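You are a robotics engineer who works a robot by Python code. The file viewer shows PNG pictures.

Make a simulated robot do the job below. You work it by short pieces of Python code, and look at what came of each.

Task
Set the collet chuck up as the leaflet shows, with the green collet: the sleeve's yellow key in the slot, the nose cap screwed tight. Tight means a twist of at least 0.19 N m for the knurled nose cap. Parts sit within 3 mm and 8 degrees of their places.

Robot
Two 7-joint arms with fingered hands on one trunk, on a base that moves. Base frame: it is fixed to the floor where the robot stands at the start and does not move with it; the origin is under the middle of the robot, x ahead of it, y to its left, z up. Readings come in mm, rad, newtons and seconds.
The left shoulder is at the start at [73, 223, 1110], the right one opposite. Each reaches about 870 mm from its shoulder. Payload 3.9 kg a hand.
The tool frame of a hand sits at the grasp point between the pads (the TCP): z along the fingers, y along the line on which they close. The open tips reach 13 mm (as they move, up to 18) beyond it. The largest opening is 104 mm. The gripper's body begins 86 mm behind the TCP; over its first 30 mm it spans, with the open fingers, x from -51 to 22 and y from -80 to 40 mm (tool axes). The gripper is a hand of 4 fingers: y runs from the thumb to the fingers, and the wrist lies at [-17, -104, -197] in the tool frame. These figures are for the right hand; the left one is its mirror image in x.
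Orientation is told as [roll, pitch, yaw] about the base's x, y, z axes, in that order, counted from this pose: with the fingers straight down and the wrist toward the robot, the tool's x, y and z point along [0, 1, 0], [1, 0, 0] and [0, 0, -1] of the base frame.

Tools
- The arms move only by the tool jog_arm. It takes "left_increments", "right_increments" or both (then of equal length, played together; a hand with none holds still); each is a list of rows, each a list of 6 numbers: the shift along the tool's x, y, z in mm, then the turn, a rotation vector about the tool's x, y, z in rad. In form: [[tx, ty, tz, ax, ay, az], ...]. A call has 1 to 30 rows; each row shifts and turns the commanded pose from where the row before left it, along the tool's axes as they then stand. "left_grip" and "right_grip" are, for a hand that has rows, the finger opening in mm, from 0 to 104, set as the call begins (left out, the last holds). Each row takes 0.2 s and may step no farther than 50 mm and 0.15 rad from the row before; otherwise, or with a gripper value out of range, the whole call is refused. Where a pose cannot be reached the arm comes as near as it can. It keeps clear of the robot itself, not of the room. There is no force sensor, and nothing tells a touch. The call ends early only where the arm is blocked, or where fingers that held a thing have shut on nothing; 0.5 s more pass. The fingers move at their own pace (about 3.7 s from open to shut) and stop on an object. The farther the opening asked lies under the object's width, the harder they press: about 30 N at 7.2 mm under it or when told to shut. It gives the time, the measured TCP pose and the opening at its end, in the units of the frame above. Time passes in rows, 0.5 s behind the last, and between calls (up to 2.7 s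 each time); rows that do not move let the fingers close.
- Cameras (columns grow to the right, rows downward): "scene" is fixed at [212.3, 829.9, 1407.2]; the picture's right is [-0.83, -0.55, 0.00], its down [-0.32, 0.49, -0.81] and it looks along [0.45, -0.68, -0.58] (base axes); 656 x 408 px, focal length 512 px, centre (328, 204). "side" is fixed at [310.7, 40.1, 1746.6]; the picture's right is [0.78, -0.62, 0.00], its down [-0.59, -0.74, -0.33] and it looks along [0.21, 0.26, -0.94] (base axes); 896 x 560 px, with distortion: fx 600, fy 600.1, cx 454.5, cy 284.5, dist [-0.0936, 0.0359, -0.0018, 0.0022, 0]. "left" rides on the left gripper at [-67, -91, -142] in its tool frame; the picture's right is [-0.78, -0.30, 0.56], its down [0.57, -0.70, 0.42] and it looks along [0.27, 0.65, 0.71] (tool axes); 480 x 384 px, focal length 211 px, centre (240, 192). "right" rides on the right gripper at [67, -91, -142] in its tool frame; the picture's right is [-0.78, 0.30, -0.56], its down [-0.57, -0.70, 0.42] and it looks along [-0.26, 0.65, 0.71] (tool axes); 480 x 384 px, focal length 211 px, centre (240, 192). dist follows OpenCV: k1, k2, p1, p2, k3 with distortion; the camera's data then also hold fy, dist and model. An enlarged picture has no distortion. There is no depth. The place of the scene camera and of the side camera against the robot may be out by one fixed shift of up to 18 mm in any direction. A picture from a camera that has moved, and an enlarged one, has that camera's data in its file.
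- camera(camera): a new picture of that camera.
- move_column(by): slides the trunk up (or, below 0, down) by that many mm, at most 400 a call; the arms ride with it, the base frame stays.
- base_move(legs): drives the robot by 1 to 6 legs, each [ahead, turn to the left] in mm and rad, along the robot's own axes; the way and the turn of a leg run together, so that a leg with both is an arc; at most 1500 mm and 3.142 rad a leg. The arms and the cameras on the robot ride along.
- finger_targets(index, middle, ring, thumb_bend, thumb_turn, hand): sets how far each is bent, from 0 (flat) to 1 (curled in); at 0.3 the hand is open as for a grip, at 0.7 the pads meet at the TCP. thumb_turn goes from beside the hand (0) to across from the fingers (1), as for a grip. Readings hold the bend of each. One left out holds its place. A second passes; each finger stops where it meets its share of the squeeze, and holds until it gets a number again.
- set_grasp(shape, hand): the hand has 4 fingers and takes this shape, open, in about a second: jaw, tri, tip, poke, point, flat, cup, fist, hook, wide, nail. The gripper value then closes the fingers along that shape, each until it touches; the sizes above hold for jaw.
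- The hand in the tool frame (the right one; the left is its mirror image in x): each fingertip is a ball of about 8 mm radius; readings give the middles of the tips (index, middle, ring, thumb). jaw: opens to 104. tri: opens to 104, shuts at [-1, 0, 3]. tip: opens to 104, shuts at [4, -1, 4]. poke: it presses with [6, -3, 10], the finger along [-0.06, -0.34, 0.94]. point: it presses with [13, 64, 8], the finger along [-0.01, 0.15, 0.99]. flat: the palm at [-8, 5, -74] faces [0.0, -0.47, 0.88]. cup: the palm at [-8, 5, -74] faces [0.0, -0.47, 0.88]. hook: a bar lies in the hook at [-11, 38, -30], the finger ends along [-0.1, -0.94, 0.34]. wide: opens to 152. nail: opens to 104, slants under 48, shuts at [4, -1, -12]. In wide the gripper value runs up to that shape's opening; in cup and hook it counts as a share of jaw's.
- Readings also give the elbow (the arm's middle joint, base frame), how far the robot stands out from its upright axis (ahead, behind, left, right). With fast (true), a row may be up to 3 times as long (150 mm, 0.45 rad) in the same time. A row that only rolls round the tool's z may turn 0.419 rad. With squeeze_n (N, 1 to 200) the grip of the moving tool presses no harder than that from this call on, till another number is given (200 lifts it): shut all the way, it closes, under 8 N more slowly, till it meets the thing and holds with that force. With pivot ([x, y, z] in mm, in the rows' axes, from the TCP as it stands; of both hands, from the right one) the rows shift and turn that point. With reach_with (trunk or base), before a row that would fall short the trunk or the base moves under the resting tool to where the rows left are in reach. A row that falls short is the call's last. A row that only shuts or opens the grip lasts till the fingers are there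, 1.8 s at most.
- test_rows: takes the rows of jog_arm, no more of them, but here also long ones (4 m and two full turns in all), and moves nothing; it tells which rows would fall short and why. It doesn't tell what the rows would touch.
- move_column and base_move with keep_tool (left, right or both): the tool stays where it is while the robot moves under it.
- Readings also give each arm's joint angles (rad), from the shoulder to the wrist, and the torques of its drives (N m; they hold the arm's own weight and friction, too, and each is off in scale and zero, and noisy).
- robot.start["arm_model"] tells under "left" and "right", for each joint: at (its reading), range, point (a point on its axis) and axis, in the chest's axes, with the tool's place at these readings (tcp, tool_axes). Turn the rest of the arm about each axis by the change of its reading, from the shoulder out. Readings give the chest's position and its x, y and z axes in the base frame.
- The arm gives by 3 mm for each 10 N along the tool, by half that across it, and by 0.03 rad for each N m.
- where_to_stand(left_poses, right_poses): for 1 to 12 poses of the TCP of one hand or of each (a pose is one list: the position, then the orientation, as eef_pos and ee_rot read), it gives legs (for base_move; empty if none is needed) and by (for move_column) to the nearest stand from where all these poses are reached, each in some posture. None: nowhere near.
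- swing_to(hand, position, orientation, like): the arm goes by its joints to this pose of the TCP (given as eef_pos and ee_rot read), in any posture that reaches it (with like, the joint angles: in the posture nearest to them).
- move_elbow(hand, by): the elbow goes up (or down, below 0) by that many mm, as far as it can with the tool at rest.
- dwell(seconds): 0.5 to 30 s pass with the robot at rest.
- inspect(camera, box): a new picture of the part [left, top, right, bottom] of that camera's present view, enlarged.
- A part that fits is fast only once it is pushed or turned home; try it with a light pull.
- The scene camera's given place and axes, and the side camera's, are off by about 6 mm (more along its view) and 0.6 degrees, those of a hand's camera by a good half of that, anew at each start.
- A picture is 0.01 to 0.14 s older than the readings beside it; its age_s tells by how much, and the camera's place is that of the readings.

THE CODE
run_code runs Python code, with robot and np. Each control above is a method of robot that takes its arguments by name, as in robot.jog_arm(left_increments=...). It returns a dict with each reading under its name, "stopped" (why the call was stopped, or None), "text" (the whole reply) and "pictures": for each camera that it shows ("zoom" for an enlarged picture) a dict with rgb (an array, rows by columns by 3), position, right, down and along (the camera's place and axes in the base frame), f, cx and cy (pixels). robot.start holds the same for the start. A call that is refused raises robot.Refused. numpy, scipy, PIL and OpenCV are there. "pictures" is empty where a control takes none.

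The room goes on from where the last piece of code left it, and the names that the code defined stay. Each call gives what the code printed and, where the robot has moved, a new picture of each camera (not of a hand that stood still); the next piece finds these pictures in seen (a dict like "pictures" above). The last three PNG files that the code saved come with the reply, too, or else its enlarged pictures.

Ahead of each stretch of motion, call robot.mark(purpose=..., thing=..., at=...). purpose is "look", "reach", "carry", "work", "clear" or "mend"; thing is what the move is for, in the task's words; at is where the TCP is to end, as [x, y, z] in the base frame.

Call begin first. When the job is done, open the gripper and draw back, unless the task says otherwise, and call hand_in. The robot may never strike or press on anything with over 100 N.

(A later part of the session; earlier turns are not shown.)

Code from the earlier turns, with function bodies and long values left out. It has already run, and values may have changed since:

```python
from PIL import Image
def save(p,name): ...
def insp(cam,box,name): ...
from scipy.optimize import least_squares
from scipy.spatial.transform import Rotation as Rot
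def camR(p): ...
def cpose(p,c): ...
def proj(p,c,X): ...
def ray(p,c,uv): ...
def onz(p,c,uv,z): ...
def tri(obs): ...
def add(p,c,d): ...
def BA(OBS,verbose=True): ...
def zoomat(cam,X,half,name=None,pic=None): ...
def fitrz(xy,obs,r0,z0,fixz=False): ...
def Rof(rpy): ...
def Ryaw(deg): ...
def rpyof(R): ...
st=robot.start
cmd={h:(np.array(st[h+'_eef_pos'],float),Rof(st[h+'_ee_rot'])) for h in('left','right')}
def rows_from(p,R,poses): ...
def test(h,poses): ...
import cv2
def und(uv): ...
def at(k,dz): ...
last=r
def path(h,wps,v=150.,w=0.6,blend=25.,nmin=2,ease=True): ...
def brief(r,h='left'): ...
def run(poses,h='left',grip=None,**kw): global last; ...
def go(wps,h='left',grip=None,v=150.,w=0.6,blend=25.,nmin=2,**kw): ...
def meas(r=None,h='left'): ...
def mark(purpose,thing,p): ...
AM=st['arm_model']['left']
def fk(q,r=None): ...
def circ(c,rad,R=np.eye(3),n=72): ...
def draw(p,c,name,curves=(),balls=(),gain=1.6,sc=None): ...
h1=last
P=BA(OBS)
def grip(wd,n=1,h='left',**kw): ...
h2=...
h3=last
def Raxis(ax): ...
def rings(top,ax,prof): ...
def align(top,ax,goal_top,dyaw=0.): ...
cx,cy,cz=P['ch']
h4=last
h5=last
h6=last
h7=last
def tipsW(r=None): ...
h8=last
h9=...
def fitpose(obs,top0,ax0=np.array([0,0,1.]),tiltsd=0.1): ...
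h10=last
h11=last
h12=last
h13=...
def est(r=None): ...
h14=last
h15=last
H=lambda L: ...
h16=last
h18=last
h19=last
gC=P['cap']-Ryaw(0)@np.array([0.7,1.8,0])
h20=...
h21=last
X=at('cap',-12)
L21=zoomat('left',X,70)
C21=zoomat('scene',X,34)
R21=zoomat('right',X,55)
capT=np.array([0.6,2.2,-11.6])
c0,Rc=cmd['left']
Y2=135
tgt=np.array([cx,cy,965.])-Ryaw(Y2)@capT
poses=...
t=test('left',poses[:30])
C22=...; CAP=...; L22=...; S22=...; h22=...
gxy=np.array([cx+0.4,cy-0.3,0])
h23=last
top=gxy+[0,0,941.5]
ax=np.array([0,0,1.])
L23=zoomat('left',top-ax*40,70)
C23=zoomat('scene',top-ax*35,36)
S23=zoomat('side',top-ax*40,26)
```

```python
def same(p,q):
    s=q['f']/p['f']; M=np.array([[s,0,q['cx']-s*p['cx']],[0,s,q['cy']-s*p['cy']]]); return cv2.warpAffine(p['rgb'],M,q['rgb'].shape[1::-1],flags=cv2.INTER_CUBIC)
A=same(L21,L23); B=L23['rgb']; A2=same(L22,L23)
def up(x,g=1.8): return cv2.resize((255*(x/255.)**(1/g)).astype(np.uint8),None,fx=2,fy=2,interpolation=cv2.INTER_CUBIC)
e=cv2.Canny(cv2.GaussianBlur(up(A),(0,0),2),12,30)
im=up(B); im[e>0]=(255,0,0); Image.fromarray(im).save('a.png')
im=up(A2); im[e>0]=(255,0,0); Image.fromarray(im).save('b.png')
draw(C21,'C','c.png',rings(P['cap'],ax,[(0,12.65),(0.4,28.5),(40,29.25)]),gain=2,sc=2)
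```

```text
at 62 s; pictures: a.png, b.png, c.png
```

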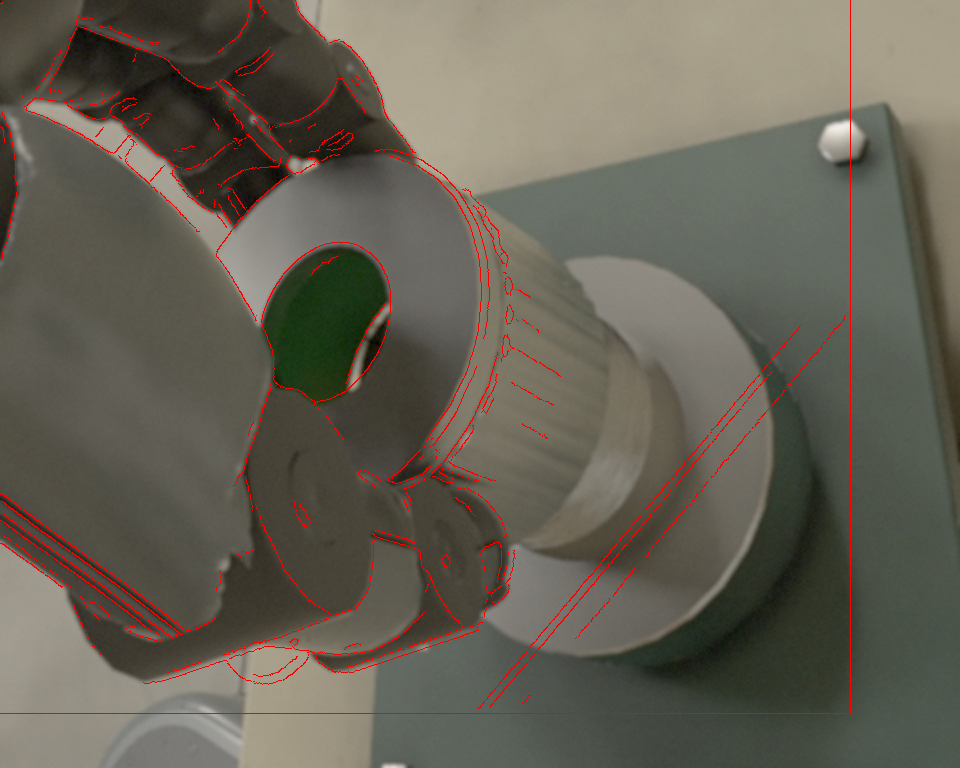

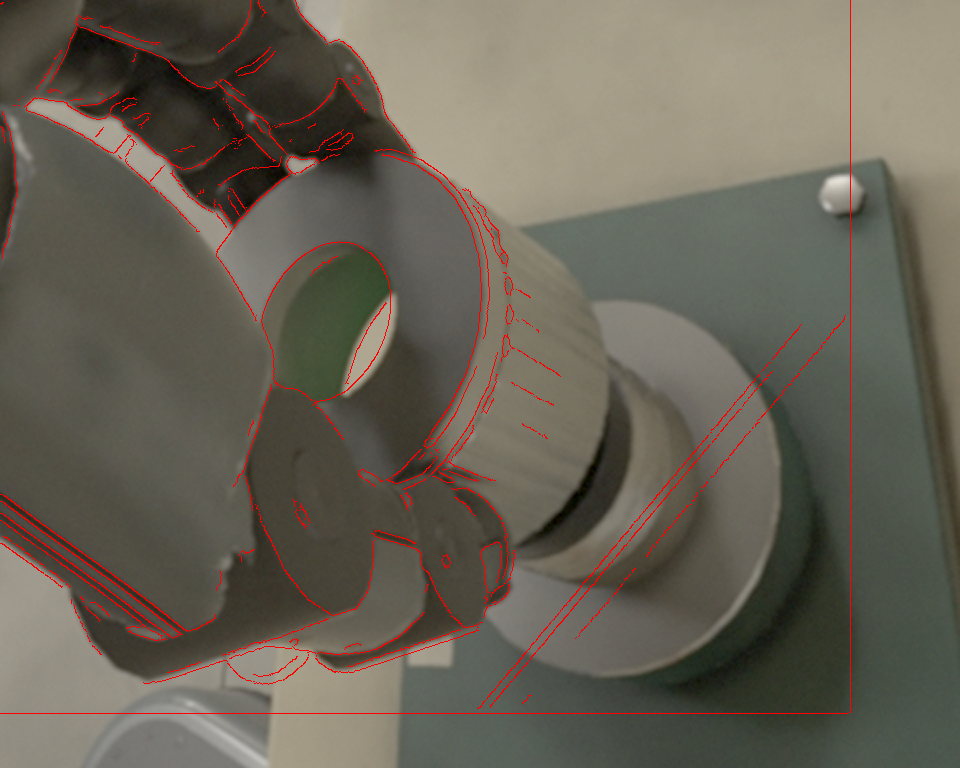

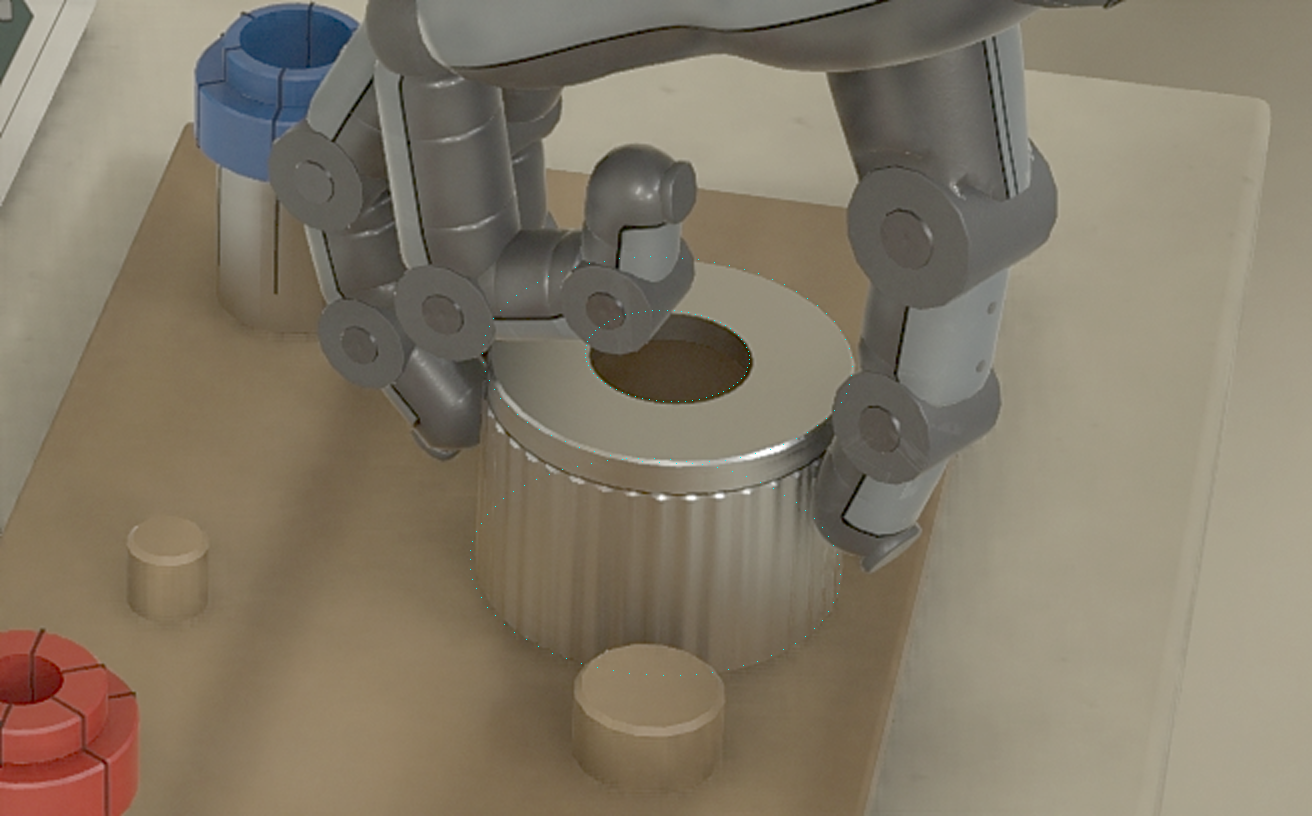

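```python
CAP=[(0,12.65),(0.4,28.5),(40,29.25)]
t22,a22=fitpose([(C22,'C',0.4,28.5,H([(388,225),(455,117),(650,59),(412,160)])),(C22,'C',0,12.65,H([(650,142),(660,276)])),
 (C22,'C',40,29.25,H([(630,611),(500,585),(430,533),(402,462)])),
 (S22,'S',40,29.25,[(475,432),(365,402),(325,358),(585,392),(615,360),(420,425),(530,421)])],top+[0,0,23],tiltsd=0.05)
C23z=zoomat('scene',top-ax*22,32); S23z=zoomat('side',top-ax*55,22)
draw(C23z,'C','b.png',[],gain=1.5,sc=2); draw(S23z,'S','c.png',[],gain=1.5,sc=1)
print(est(h22)[0]-t22)
```

```text
res [ 1.6 -5.8 -3.1 -3.1 -0.8 -2.9 -0.3 -0.7 -1.3 -5.5 -0.6 -1.2 -3.2  0.5 -1.1 -2.5 -0.5 -1.2  0.2]
sd [0.202 0.247 0.145 0.006 0.01 ]
top [497.141 461.881 965.943] rel [ 2.213  3.025 76.716] axis [-0.062  0.011  0.998] tilt deg 3.601797093219668
[  1.034  -1.586 -13.326]
at 62 s; pictures: b.png, c.png
```

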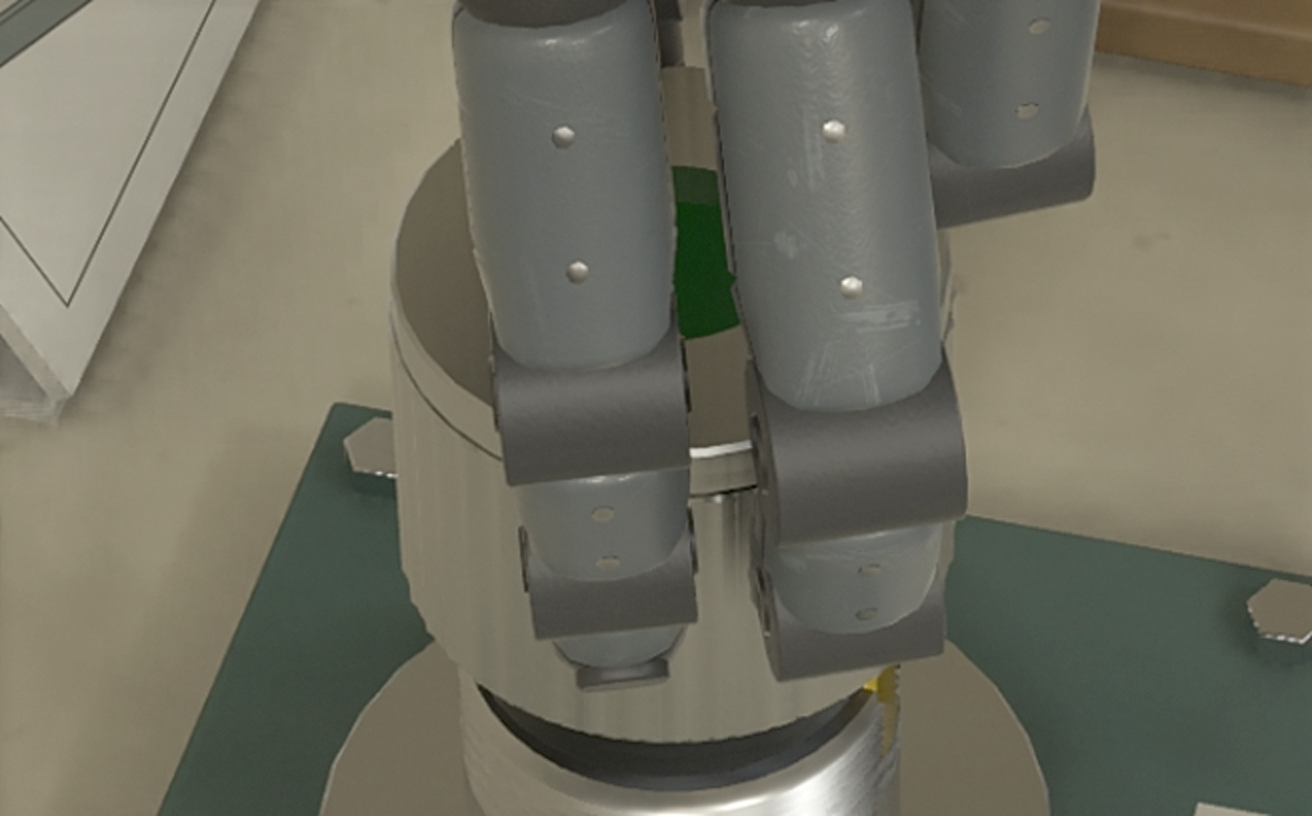

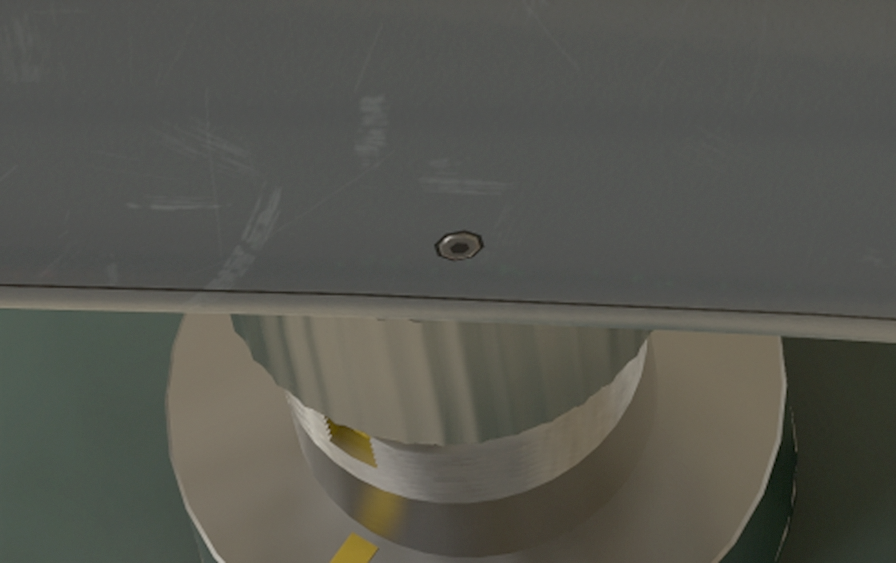

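```python
def fitpose2(obs,top0,rad0,tiltsd=0.05,ax0=(0,0)):
    def res(v):
        t=v[:3];a=np.array([v[3],v[4],1.]);a/=np.linalg.norm(a); out=[]
        for p,c,d,ri,uvs in obs:
            cv=proj(p,c,circ(t-a*d,v[5+ri],Raxis(a),361))
            for uv in uvs:
                i=np.argmin(np.linalg.norm(cv[:-1]-uv,axis=1)); tg=cv[(i+1)%360]-cv[(i-1)%360]; tg/=np.linalg.norm(tg); e=uv-cv[i]; out.append(tg[0]*e[1]-tg[1]*e[0])
        return np.r_[out,(v[3:5]-ax0)/tiltsd,(v[5:]-rad0)/0.5]
    s=least_squares(res,np.r_[top0,0,0,rad0],x_scale=[1,1,1,.02,.02]+[1]*len(rad0)); v=s.x; a=np.array([v[3],v[4],1.]);a/=np.linalg.norm(a)
    print('res',s.fun.round(1),'\nsd',np.sqrt(np.diag(np.linalg.inv(s.jac.T@s.jac))),'\ntop',v[:3],'rel',v[:3]-P['ch'],'axis',a,'radii',v[5:]); return v[:3],a
t23,a23=fitpose2([(C23z,'C',0.9,0,H([(391,290),(952,280),(715,457),(400,228),(458,141)])),(C23z,'C',0,1,H([(690,167),(700,337)])),
 (C23z,'C',40,2,H([(402,560),(954,545),(680,742),(460,667),(880,675),(560,723),(800,721)])),
 (S23z,'S',40,2,[(232,320),(288,390),(440,446),(520,434),(600,391),(649,336),(360,434)])],top,[28.3,12.5,29.2])
print('bottom rel',t23-40*a23-P['ch'],'in tool',est()[1].T@(t23-est()[0]),est()[1].T@a23)
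t21,a21=fitpose2([(C21,'C',0.9,0,H([(487,372),(854,360),(675,467),(780,277)])),(C21,'C',0,1,H([(589,358),(753,362),(675,404),(685,313)])),
 (C21,'C',40,2,H([(476,570),(838,590),(560,657),(750,661)]))],P['cap'],[28.3,12.5,29.2])
```

```text
res [ 1.2  0.6 -0.9 -1.2 -0.1  0.3 -0.3 -0.4  2.7  0.6 -0.   1.6 -0.3  1.7 -0.2 -2.9 -0.8 -0.1  0.1  0.1  0.3 -0.1 -0.4 -0.2 -0.  -1.3] 
sd [0.164 0.198 0.24  0.005 0.007 0.116 0.209 0.1  ] 
top [495.446 456.805 941.77 ] rel [ 0.517 -2.05  52.542] axis [-0.006 -0.019  1.   ] radii [28.207 12.489 28.571]
bottom rel [ 0.769 -1.296 12.55 ] in tool [ -0.278   0.177 -10.583] [ 0.036  0.013 -0.999]
res [-0.  -0.3 -0.9  1.7 -0.2  0.7  0.7 -1.5 -0.2 -0.4  1.4 -1.1 -0.2  0.4  0.3  0.1 -0.6] 
sd [2.75  5.39  4.141 0.008 0.01  0.278 0.199 0.35 ] 
top [575.552 136.748 874.972] rel [  80.623 -322.107  -14.256] axis [-0.009  0.019  1.   ] radii [28.451 12.569 28.9  ]
at 62 s; pictures: none, as the robot has not moved
```

```python
gxy=np.array([cx+0.3,cy-0.4,0])
r=go([align(t23,a23,gxy+[0,0,939.8]),align(t23,a23,gxy+[0,0,926.5])],v=13,w=0.08,blend=1.5); h24=last; print(est()[0])
top=gxy+[0,0,926.5]; CAP=[(0,12.5),(0.9,28.2),(40,28.6)]
def look(top,tag=None):
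    L=zoomat('left',top-ax*25,64); C=zoomat('scene',top-ax*22,32); S=zoomat('side',top-ax*35,24)
    for p,c,n in[(L,'L','a.png'),(C,'C','b.png'),(S,'S','c.png')]: draw(p,c,n,rings(top,ax,CAP) if c!='L' else [],gain=1.6,sc=2 if c!='S' else 1)
    return L,C,S
L24,C24,S24=look(top)
```

```text
t 64.5 stopped None pos [495.3, 458.7, 914.2] cmd [493.4 456.3 915.4] rot [0.037, -0.014, 2.352] cmdrot [ 0.035 -0.01   2.356] w 49.2
 tips [[-9.9, 34.0, 3.5], [11.0, 33.3, 3.7], [29.6, -3.8, -63.9], [-0.1, -34.5, 3.1]] bend [0.5, 0.5, 1.0, 0.51, 1.0]
 q [1.738, 1.44, -1.939, 1.737, 1.723, -1.836, 2.85] tau [14.81, 2.3, 8.21, -1.9, -1.16, -0.77, 0.1] elbow [237.6, 449.4, 1222.3] chest [1.3, 0.7, 1109.8]
[493.726 457.554 914.456]
at 65 s; pictures: scene, left, side, a.png, b.png, c.png
```

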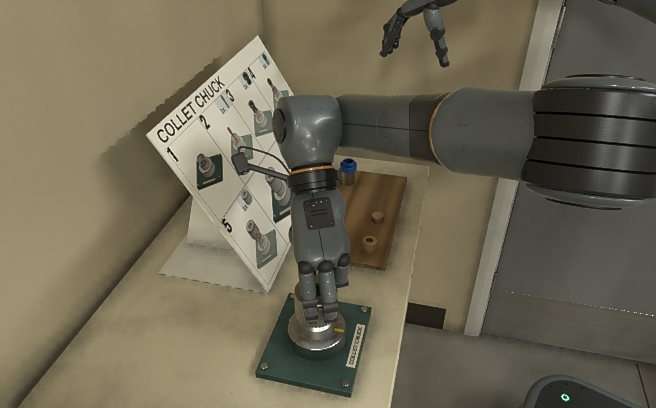

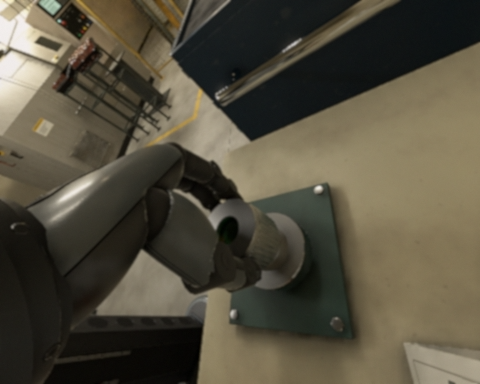

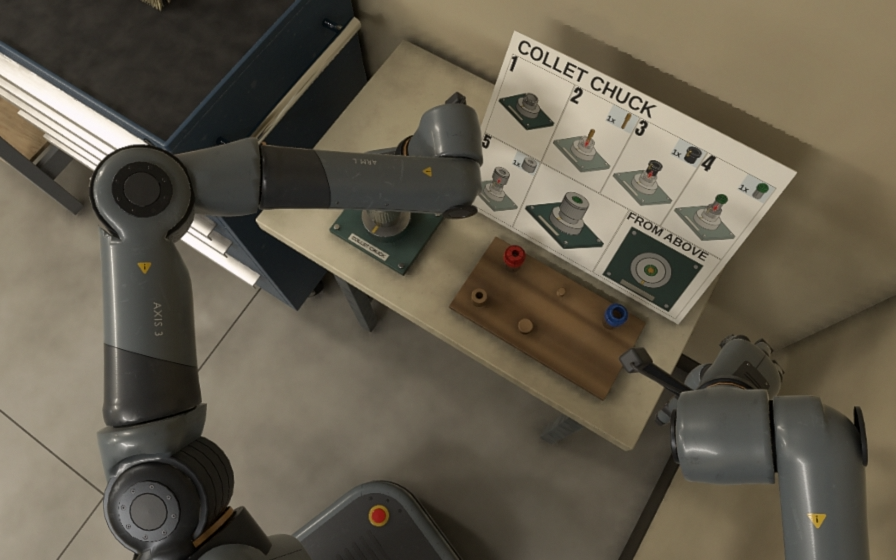

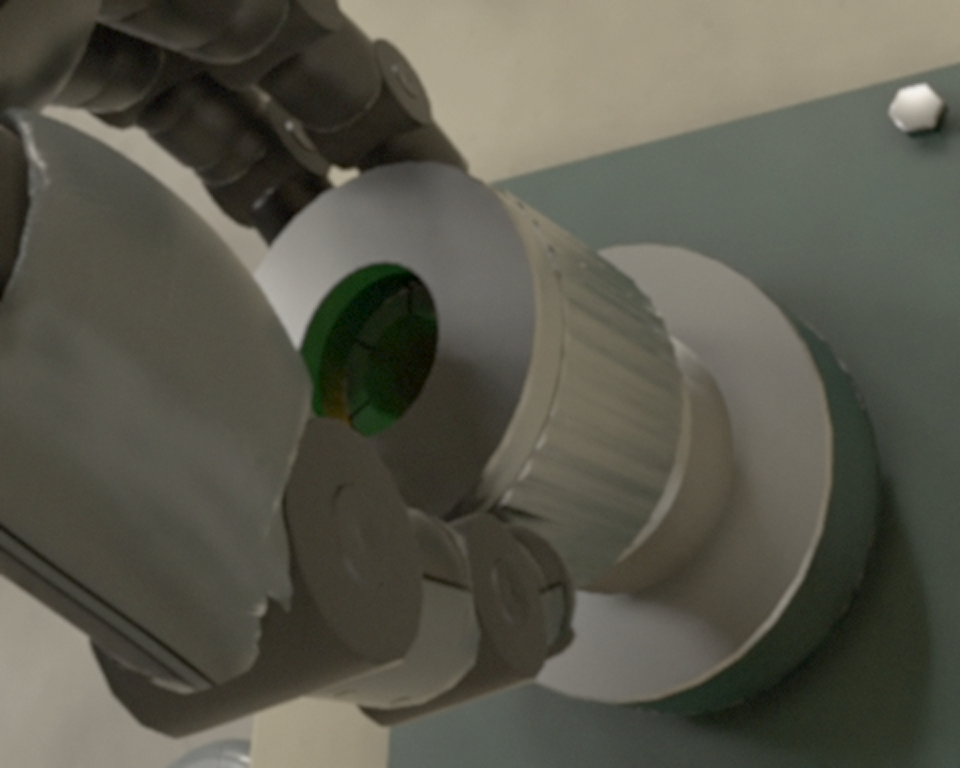

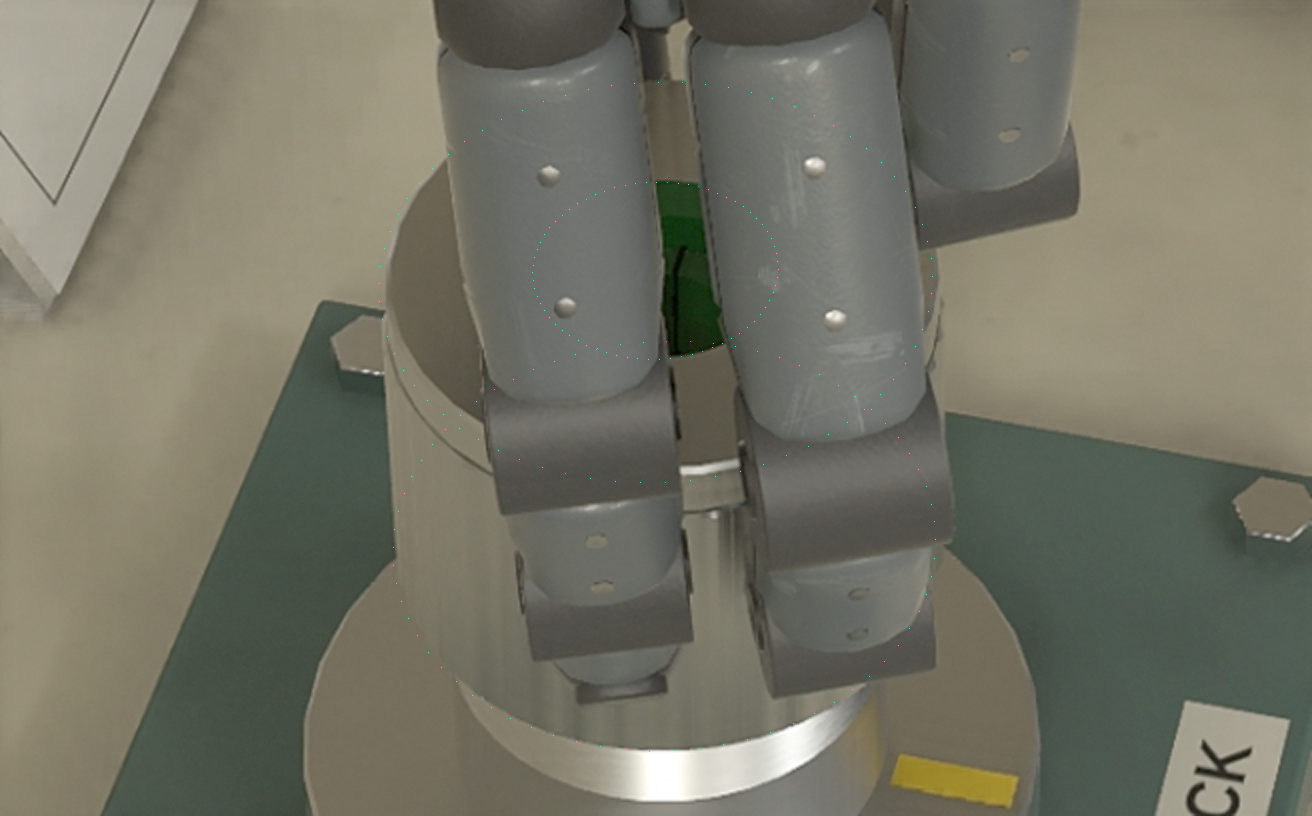

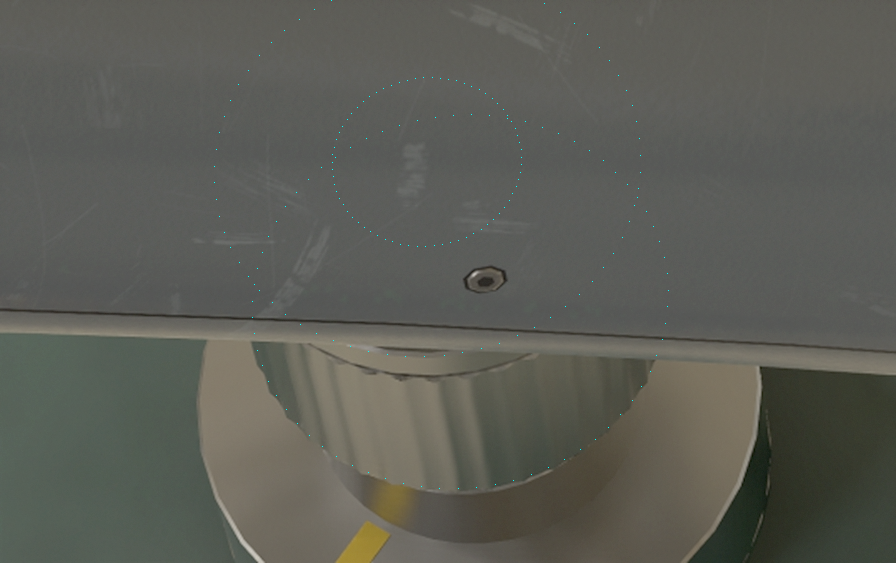

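```python
c0,Rc=cmd['left']
r=go([(c0+[0.1,0.3,-6],Rc)],v=10); h25=last; print(est()[0])
top=gxy+[0,0,920.3]
L25,C25,S25=look(top)
def jac(q):
    R=np.eye(3);t=np.zeros(3);A=[];Pp=[]
    for i in range(7):
        a=np.array(AM['axis'][i]);a=a/np.linalg.norm(a);p=np.array(AM['point'][i]);A.append(R@a);Pp.append(R@p+t)
        Ri=Rot.from_rotvec(a*(q[i]-AM['at'][i])).as_matrix();t=t+R@(p-Ri@p);R=R@Ri
    tcp=R@np.array(AM['tcp'])+t
    return np.array([np.r_[np.cross(a,tcp-p)/1000,a] for a,p in zip(A,Pp)])
print(jac(last['left_joint angles']))
rr=robot.camera(camera='left'); print(rr.keys())
```

```text
t 65.8 stopped None pos [494.1, 458.0, 908.5] cmd [493.5 456.6 909.4] rot [0.036, -0.011, 2.352] cmdrot [ 0.035 -0.01   2.356] w 49.1
 tips [[-9.9, 34.0, 3.5], [11.0, 33.3, 3.7], [29.6, -3.8, -63.9], [-0.2, -33.4, 3.3]] bend [0.5, 0.5, 1.0, 0.52, 1.0]
 q [1.728, 1.435, -1.939, 1.735, 1.719, -1.826, 2.854] tau [13.28, 0.94, 7.9, -1.02, -0.38, -0.16, -0.05] elbow [233.5, 452.7, 1215.6] chest [0.8, 0.7, 1109.9]
[494.373 457.515 909.635]
[[ 0.28  -0.125  0.405  0.    -0.955 -0.296]
 [-0.163  0.346  0.08  -0.157 -0.292  0.943]
 [ 0.268 -0.226  0.241 -0.417 -0.847 -0.331]
 [-0.128 -0.281 -0.112 -0.176  0.433 -0.884]
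 [-0.134 -0.166 -0.093 -0.812  0.444  0.379]
 [ 0.176 -0.093 -0.101 -0.525 -0.84  -0.139]
 [ 0.016  0.034  0.009  0.453 -0.414  0.79 ]]
dict_keys(['stopped', 'text', 'taken', 'pictures'])
at 66 s; pictures: scene, left, side, a.png, b.png, c.png
```

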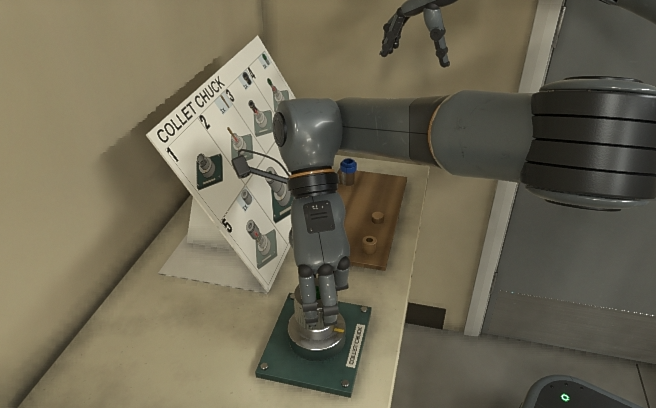

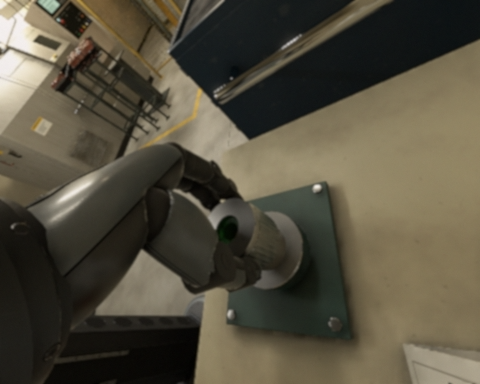

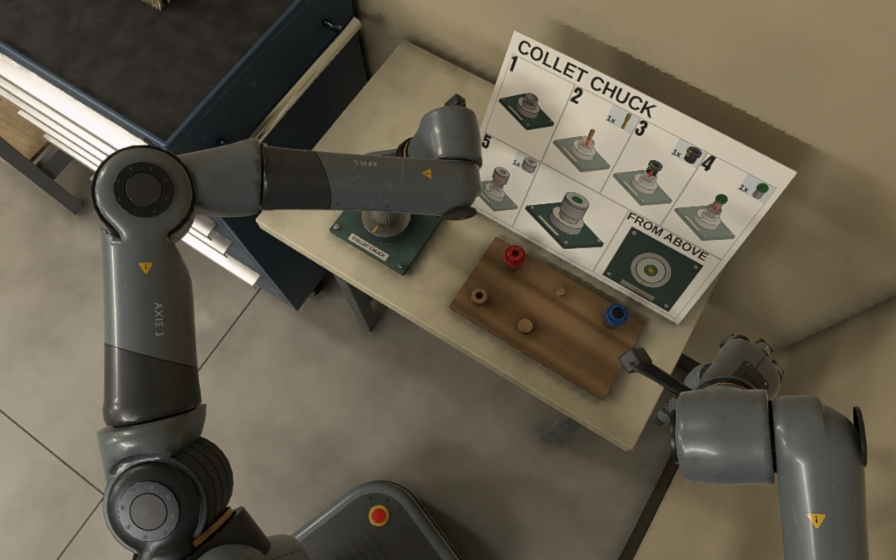

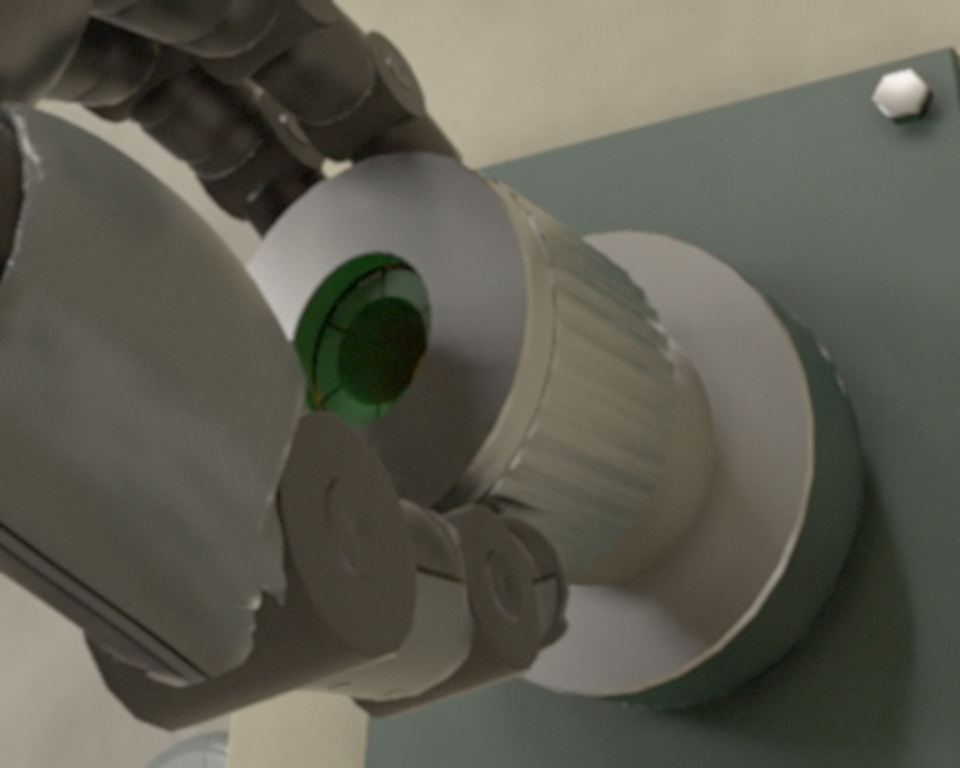

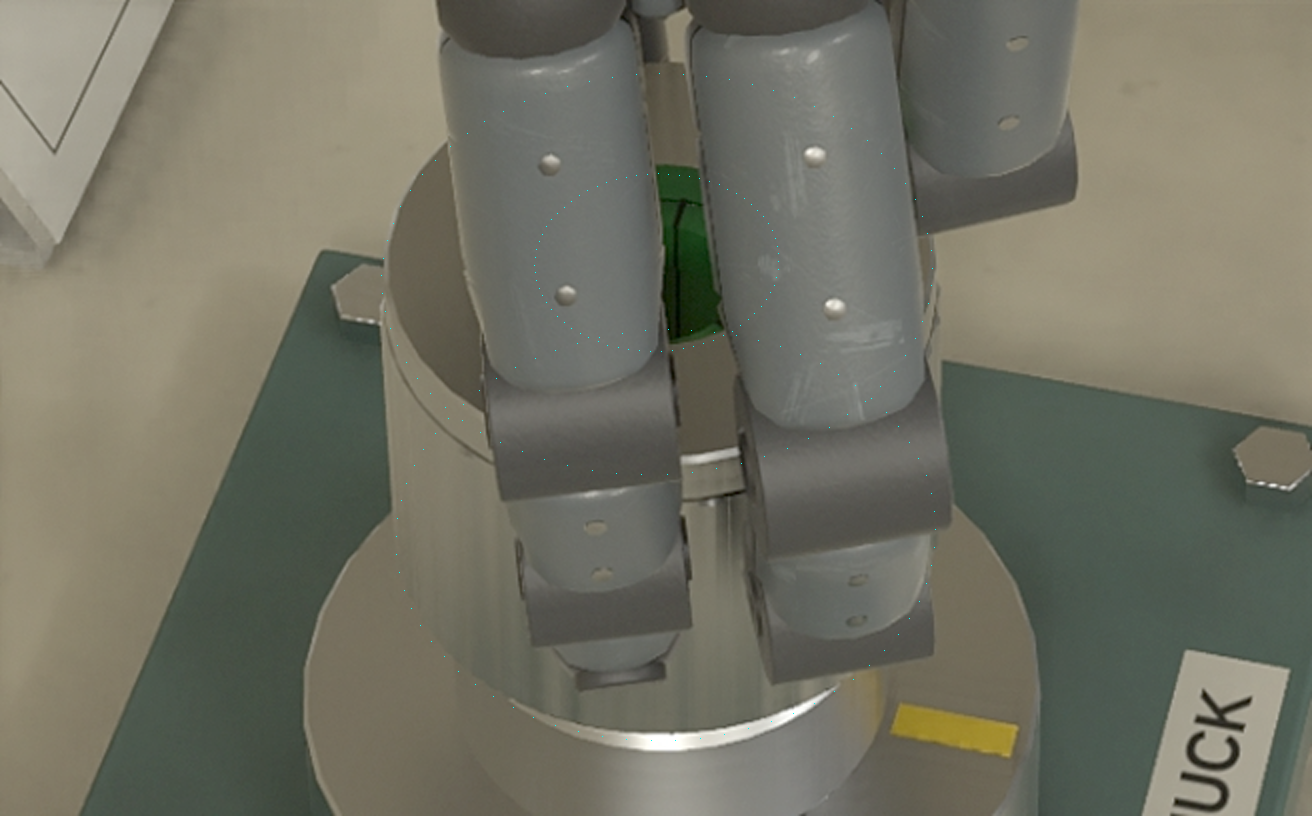

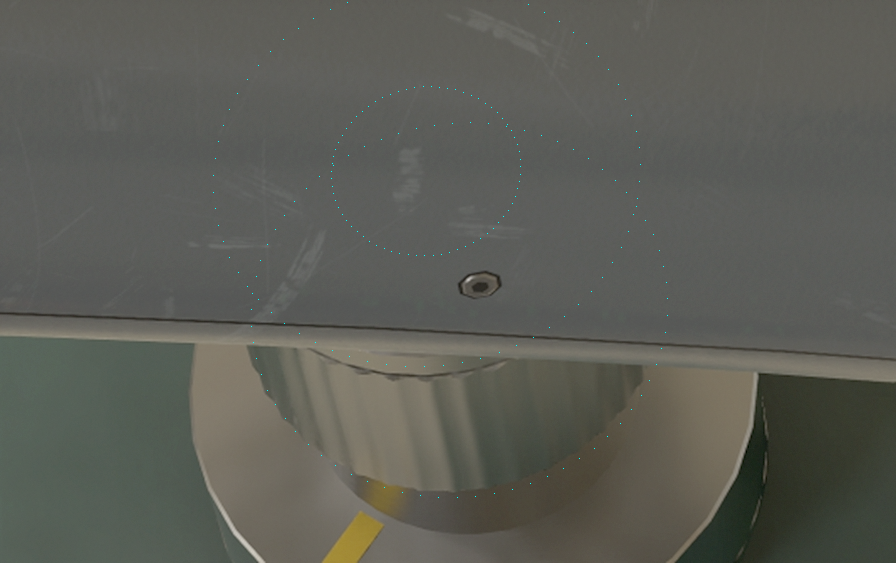

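```python
def chain(q):
    R=np.eye(3);t=np.zeros(3);A=[];Pp=[];Rs=[];ts=[]
    for i in range(7):
        a=np.array(AM['axis'][i]);a=a/np.linalg.norm(a);p=np.array(AM['point'][i]);A.append(R@a);Pp.append(R@p+t)
        Ri=Rot.from_rotvec(a*(q[i]-AM['at'][i])).as_matrix();t=t+R@(p-Ri@p);R=R@Ri;Rs.append(R);ts.append(t)
    return A,Pp,Rs,ts
def Yg(q):
    A,Pp,Rs,ts=chain(q);Y=np.zeros((7,28));g=np.array([0,0,9.81])
    for j in range(7):
        for k in range(j,7):
            Y[j,4*k]=A[j]@np.cross((Pp[k]-Pp[j])/1000,g)
            for m in range(3): Y[j,4*k+1+m]=A[j]@np.cross(Rs[k][:,m],g)
    return Y
free=[(h,0) for h in(st,h1,h2,h3,h4,h5,h6,h7,h8,h9,h10,h12,h13,h14,h15,h16,h19,h20,h21)]+[(h,1) for h in(h22,h23,h24)]
sig=np.array([.3,.35,.25,.25,.08,.07,.04])
D=[(Yg(h['left_joint angles']),jac(h['left_joint angles'])[:,2]*w,np.array(h['left_joint torques'])) for h,w in free]
def resg(x): return np.r_[np.concatenate([((Y@x[:28]+Jz*x[42])*(1+x[28:35])+x[35:42]-tau)/sig for Y,Jz,tau in D]),(x[:28]-np.tile([0.8,0,0,0],7))/np.tile([1,.15,.15,.15],7),x[28:35]/0.07,x[35:42]/(sig*2),x[42]/3]
s=least_squares(resg,np.zeros(43)); GX=s.x; print('cost',s.cost,len(s.fun),'cap weight',GX[42],GX[28:42])
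def wrench(r=None):
    r=r or last;q=r['left_joint angles'];dt=(np.array(r['left_joint torques'])-GX[35:42])/(1+GX[28:35])-Yg(q)@GX[:28]
    J=jac(q)/sig[:,None];Pm=np.diag(1/np.array([15,15,15,.06,.06,.6])**2);Cv=np.linalg.inv(J.T@J+Pm)
    return Cv@J.T@(dt/sig),np.sqrt(np.diag(Cv))
for h in(h11,h18,h22,h23,h24,h25): print(wrench(h)[0])
print(wrench(h25)[1])
```

```text
cost 58.46333523043298 197 cap weight 2.0203619594840383 [ 0.031 -0.017 -0.003  0.005 -0.021  0.012  0.003  0.284 -0.126 -0.032  0.776  0.087  0.087  0.037]
[ 1.2    0.346 -1.47  -0.003  0.023 -0.017]
[ 0.592 -1.106 -0.662  0.008  0.009  0.055]
[ 0.017 -0.152  2.262  0.042 -0.01  -0.043]
[-0.273 -0.076  2.364  0.004 -0.004  0.024]
[ 0.013 -0.07   1.425  0.014 -0.01  -0.011]
[ 0.009 -2.502 -2.533  0.007  0.006 -0.03 ]
[0.403 0.412 0.465 0.055 0.059 0.058]
at 66 s; pictures: none, as the robot has not moved
```

```python
turned=0.
def twist(deg,dz,shift=(0,0,0),w=0.6):
    global turned
    c0,Rc=cmd['left']; piv=c0+Rc@np.array([0.7,1.7,0]); n=2
    while True:
        wt=np.ones(n); wt[0]=wt[-1]=0.5
        if wt.sum()*0.2*w>=np.radians(abs(deg)): break
        n+=1
    poses=[]
    for i,s_ in enumerate(np.cumsum(wt)/wt.sum()):
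        Dm=Rot.from_euler('z',-np.radians(deg)*s_).as_matrix()
        poses.append((piv+Dm@(c0-piv)+np.array([0,0,dz*s_])+np.array(shift)*min(1,(i+1)/min(n,3)),Dm@Rc))
    r=run(poses); turned+=deg
    print('turned',turned,'est',est()[0],'wrench',wrench()[0]); return r
mark('work','nose cap',cmd['left'][0]-[0,0,4])
r=twist(60,-0.7,(0,0.35,0)); h26=last
top=np.array([cx,cy,921.0])
L26,C26,S26=look(top)
```

```text
t 68.1 stopped None pos [492.3, 455.8, 910.0] cmd [492.1 455.8 908.7] rot [0.032, -0.011, 1.31] cmdrot [ 0.035 -0.01   1.309] w 49.5
 tips [[-9.9, 34.0, 3.5], [11.0, 33.3, 3.7], [29.6, -3.8, -63.9], [1.6, -32.9, 3.1]] bend [0.5, 0.5, 1.0, 0.52, 1.0]
 q [1.688, 1.772, -1.962, 2.185, 1.072, -1.478, 2.105] tau [8.72, 0.94, 7.33, 0.16, -0.81, -0.01, -0.03] elbow [147.0, 489.6, 1211.7] chest [-0.4, -0.3, 1109.8]
turned 60.0 est [493.919 456.923 909.093] wrench [-0.318 -0.838 -2.975  0.007 -0.014 -0.102]
at 68 s; pictures: scene, left, side, a.png, b.png, c.png
```

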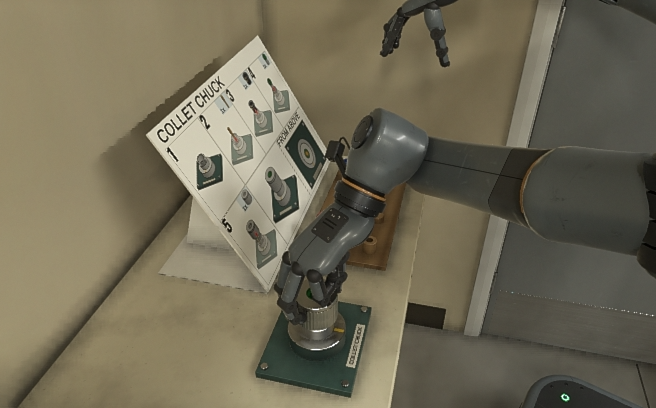

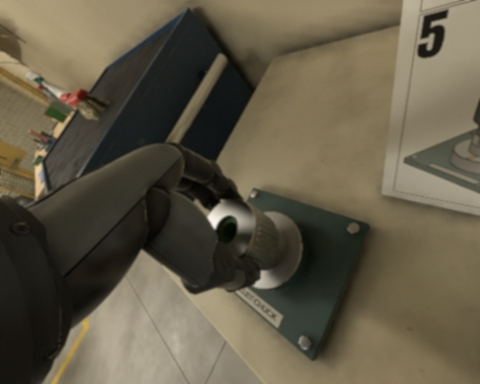

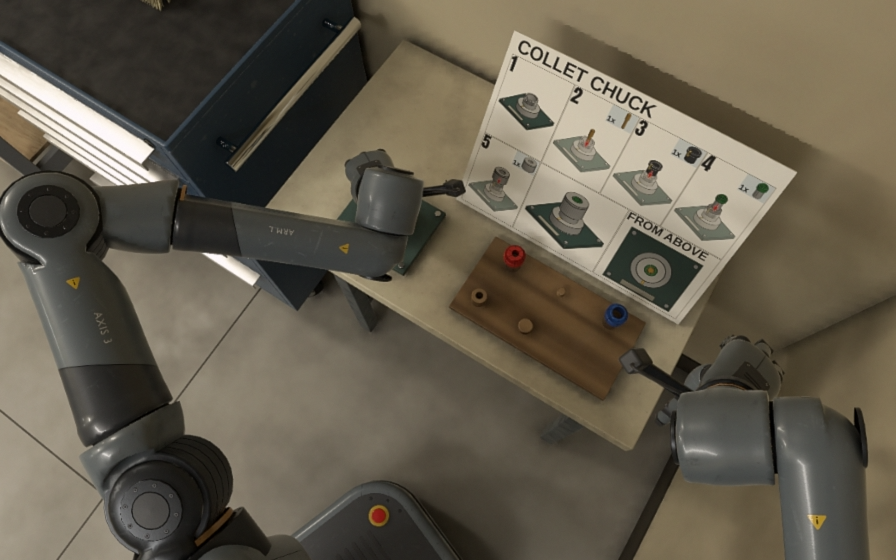

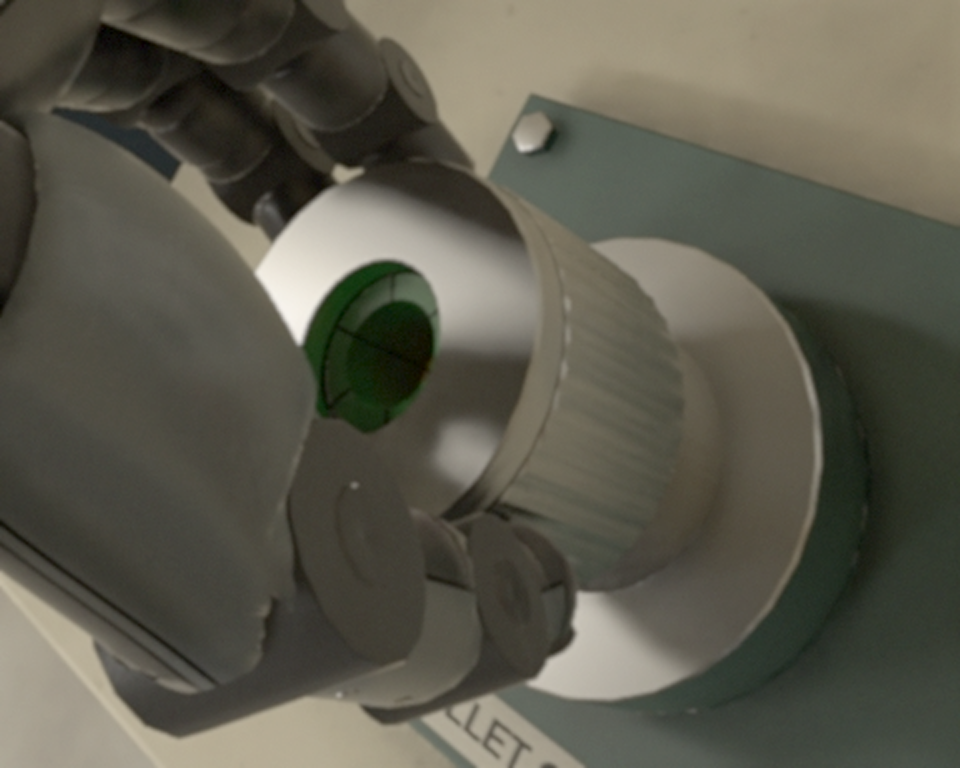

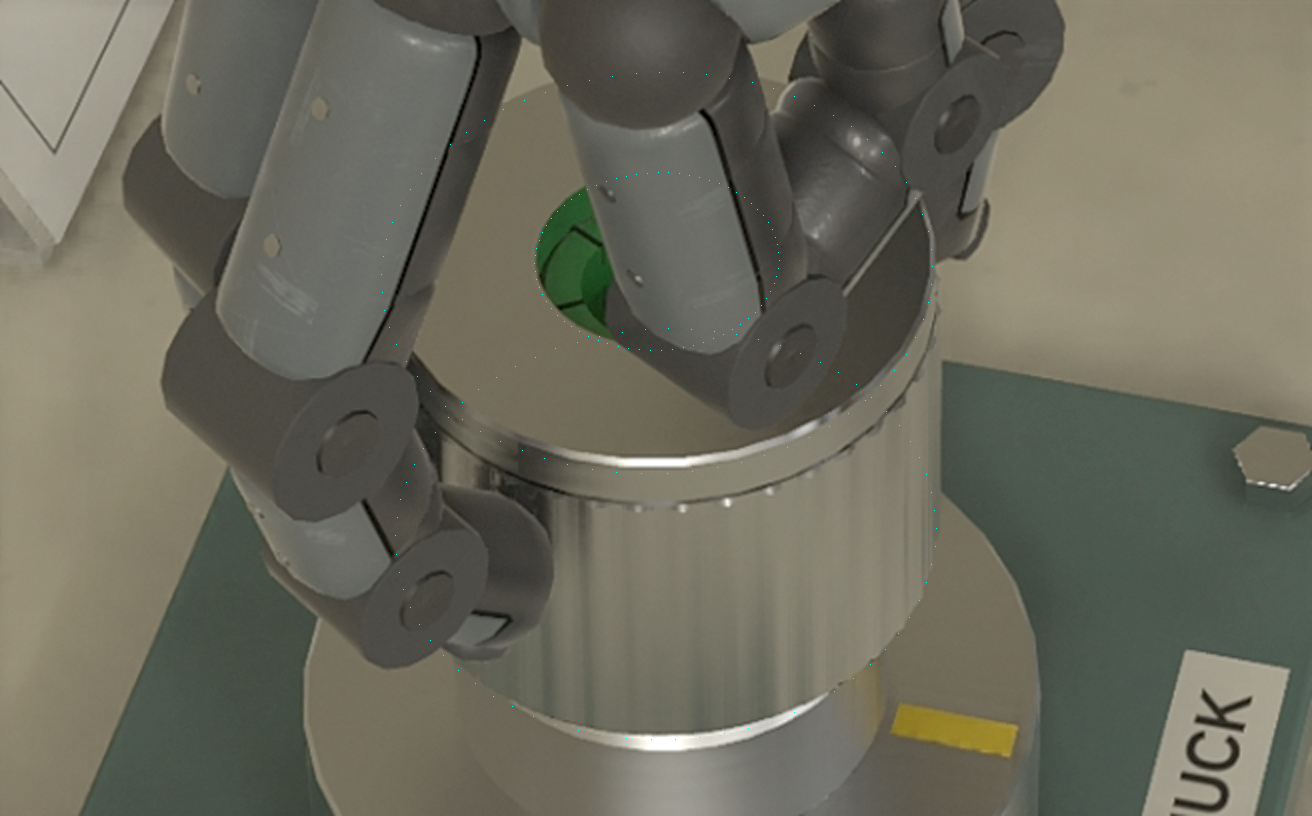

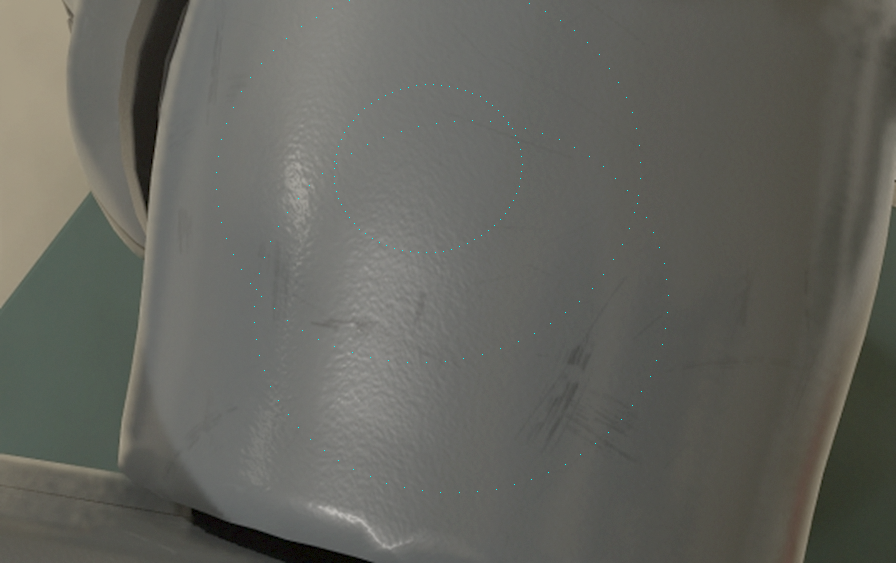

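```python
def rimz(C):
    """height of the cap's lower rim, from its front edge in the scene enlargement"""
    o=cpose(C,'C')[0]; u=(o-P['ch'])*[1,1,0]; u/=np.linalg.norm(u); a0=np.arctan2(u[1],u[0])
    zs=np.arange(908,928,0.05); g=C['rgb'].astype(np.float32).mean(2); prof=[]
    an=a0+np.radians(np.linspace(-7,7,15))
    for z in zs:
        uv=proj(C,'C',np.c_[cx+27.9*np.cos(an),cy+27.9*np.sin(an),np.full(len(an),z)]).astype(np.float32)
        prof.append(cv2.remap(g,uv[None,:,0],uv[None,:,1],cv2.INTER_LINEAR).mean())
    prof=np.array(prof); w_=np.clip(prof-(prof.max()*0.6+np.median(prof)*0.4),0,None); return (w_@zs)/w_.sum()+0.4
print(rimz(C26))
r=twist(90,-0.7,(0,0.15,0)); h27=last
top=np.array([cx,cy,920.6])
L27,C27,S27=look(top); print(rimz(C27))
```

```text
921.7170144501266
t 71.5 stopped None pos [490.5, 458.1, 908.4] cmd [490.  457.6 908. ] rot [0.037, -0.015, -0.26] cmdrot [ 0.035 -0.01  -0.262] w 49.6
 tips [[-9.9, 34.0, 3.5], [11.0, 33.3, 3.7], [29.6, -3.8, -63.9], [-0.4, -32.7, 2.9]] bend [0.5, 0.5, 1.0, 0.52, 1.0]
 q [1.724, 2.112, -1.997, 2.136, 1.613, -0.606, 0.049] tau [5.63, -0.01, 7.39, -1.4, -0.78, 0.18, -0.05] elbow [49.3, 496.1, 1200.9] chest [-0.0, -0.5, 1110.2]
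turned 150.0 est [491.272 457.922 907.796] wrench [-0.594  1.768 -3.37  -0.01   0.009 -0.039]
921.331615597453
at 71 s; pictures: scene, left, side, a.png, b.png, c.png
```

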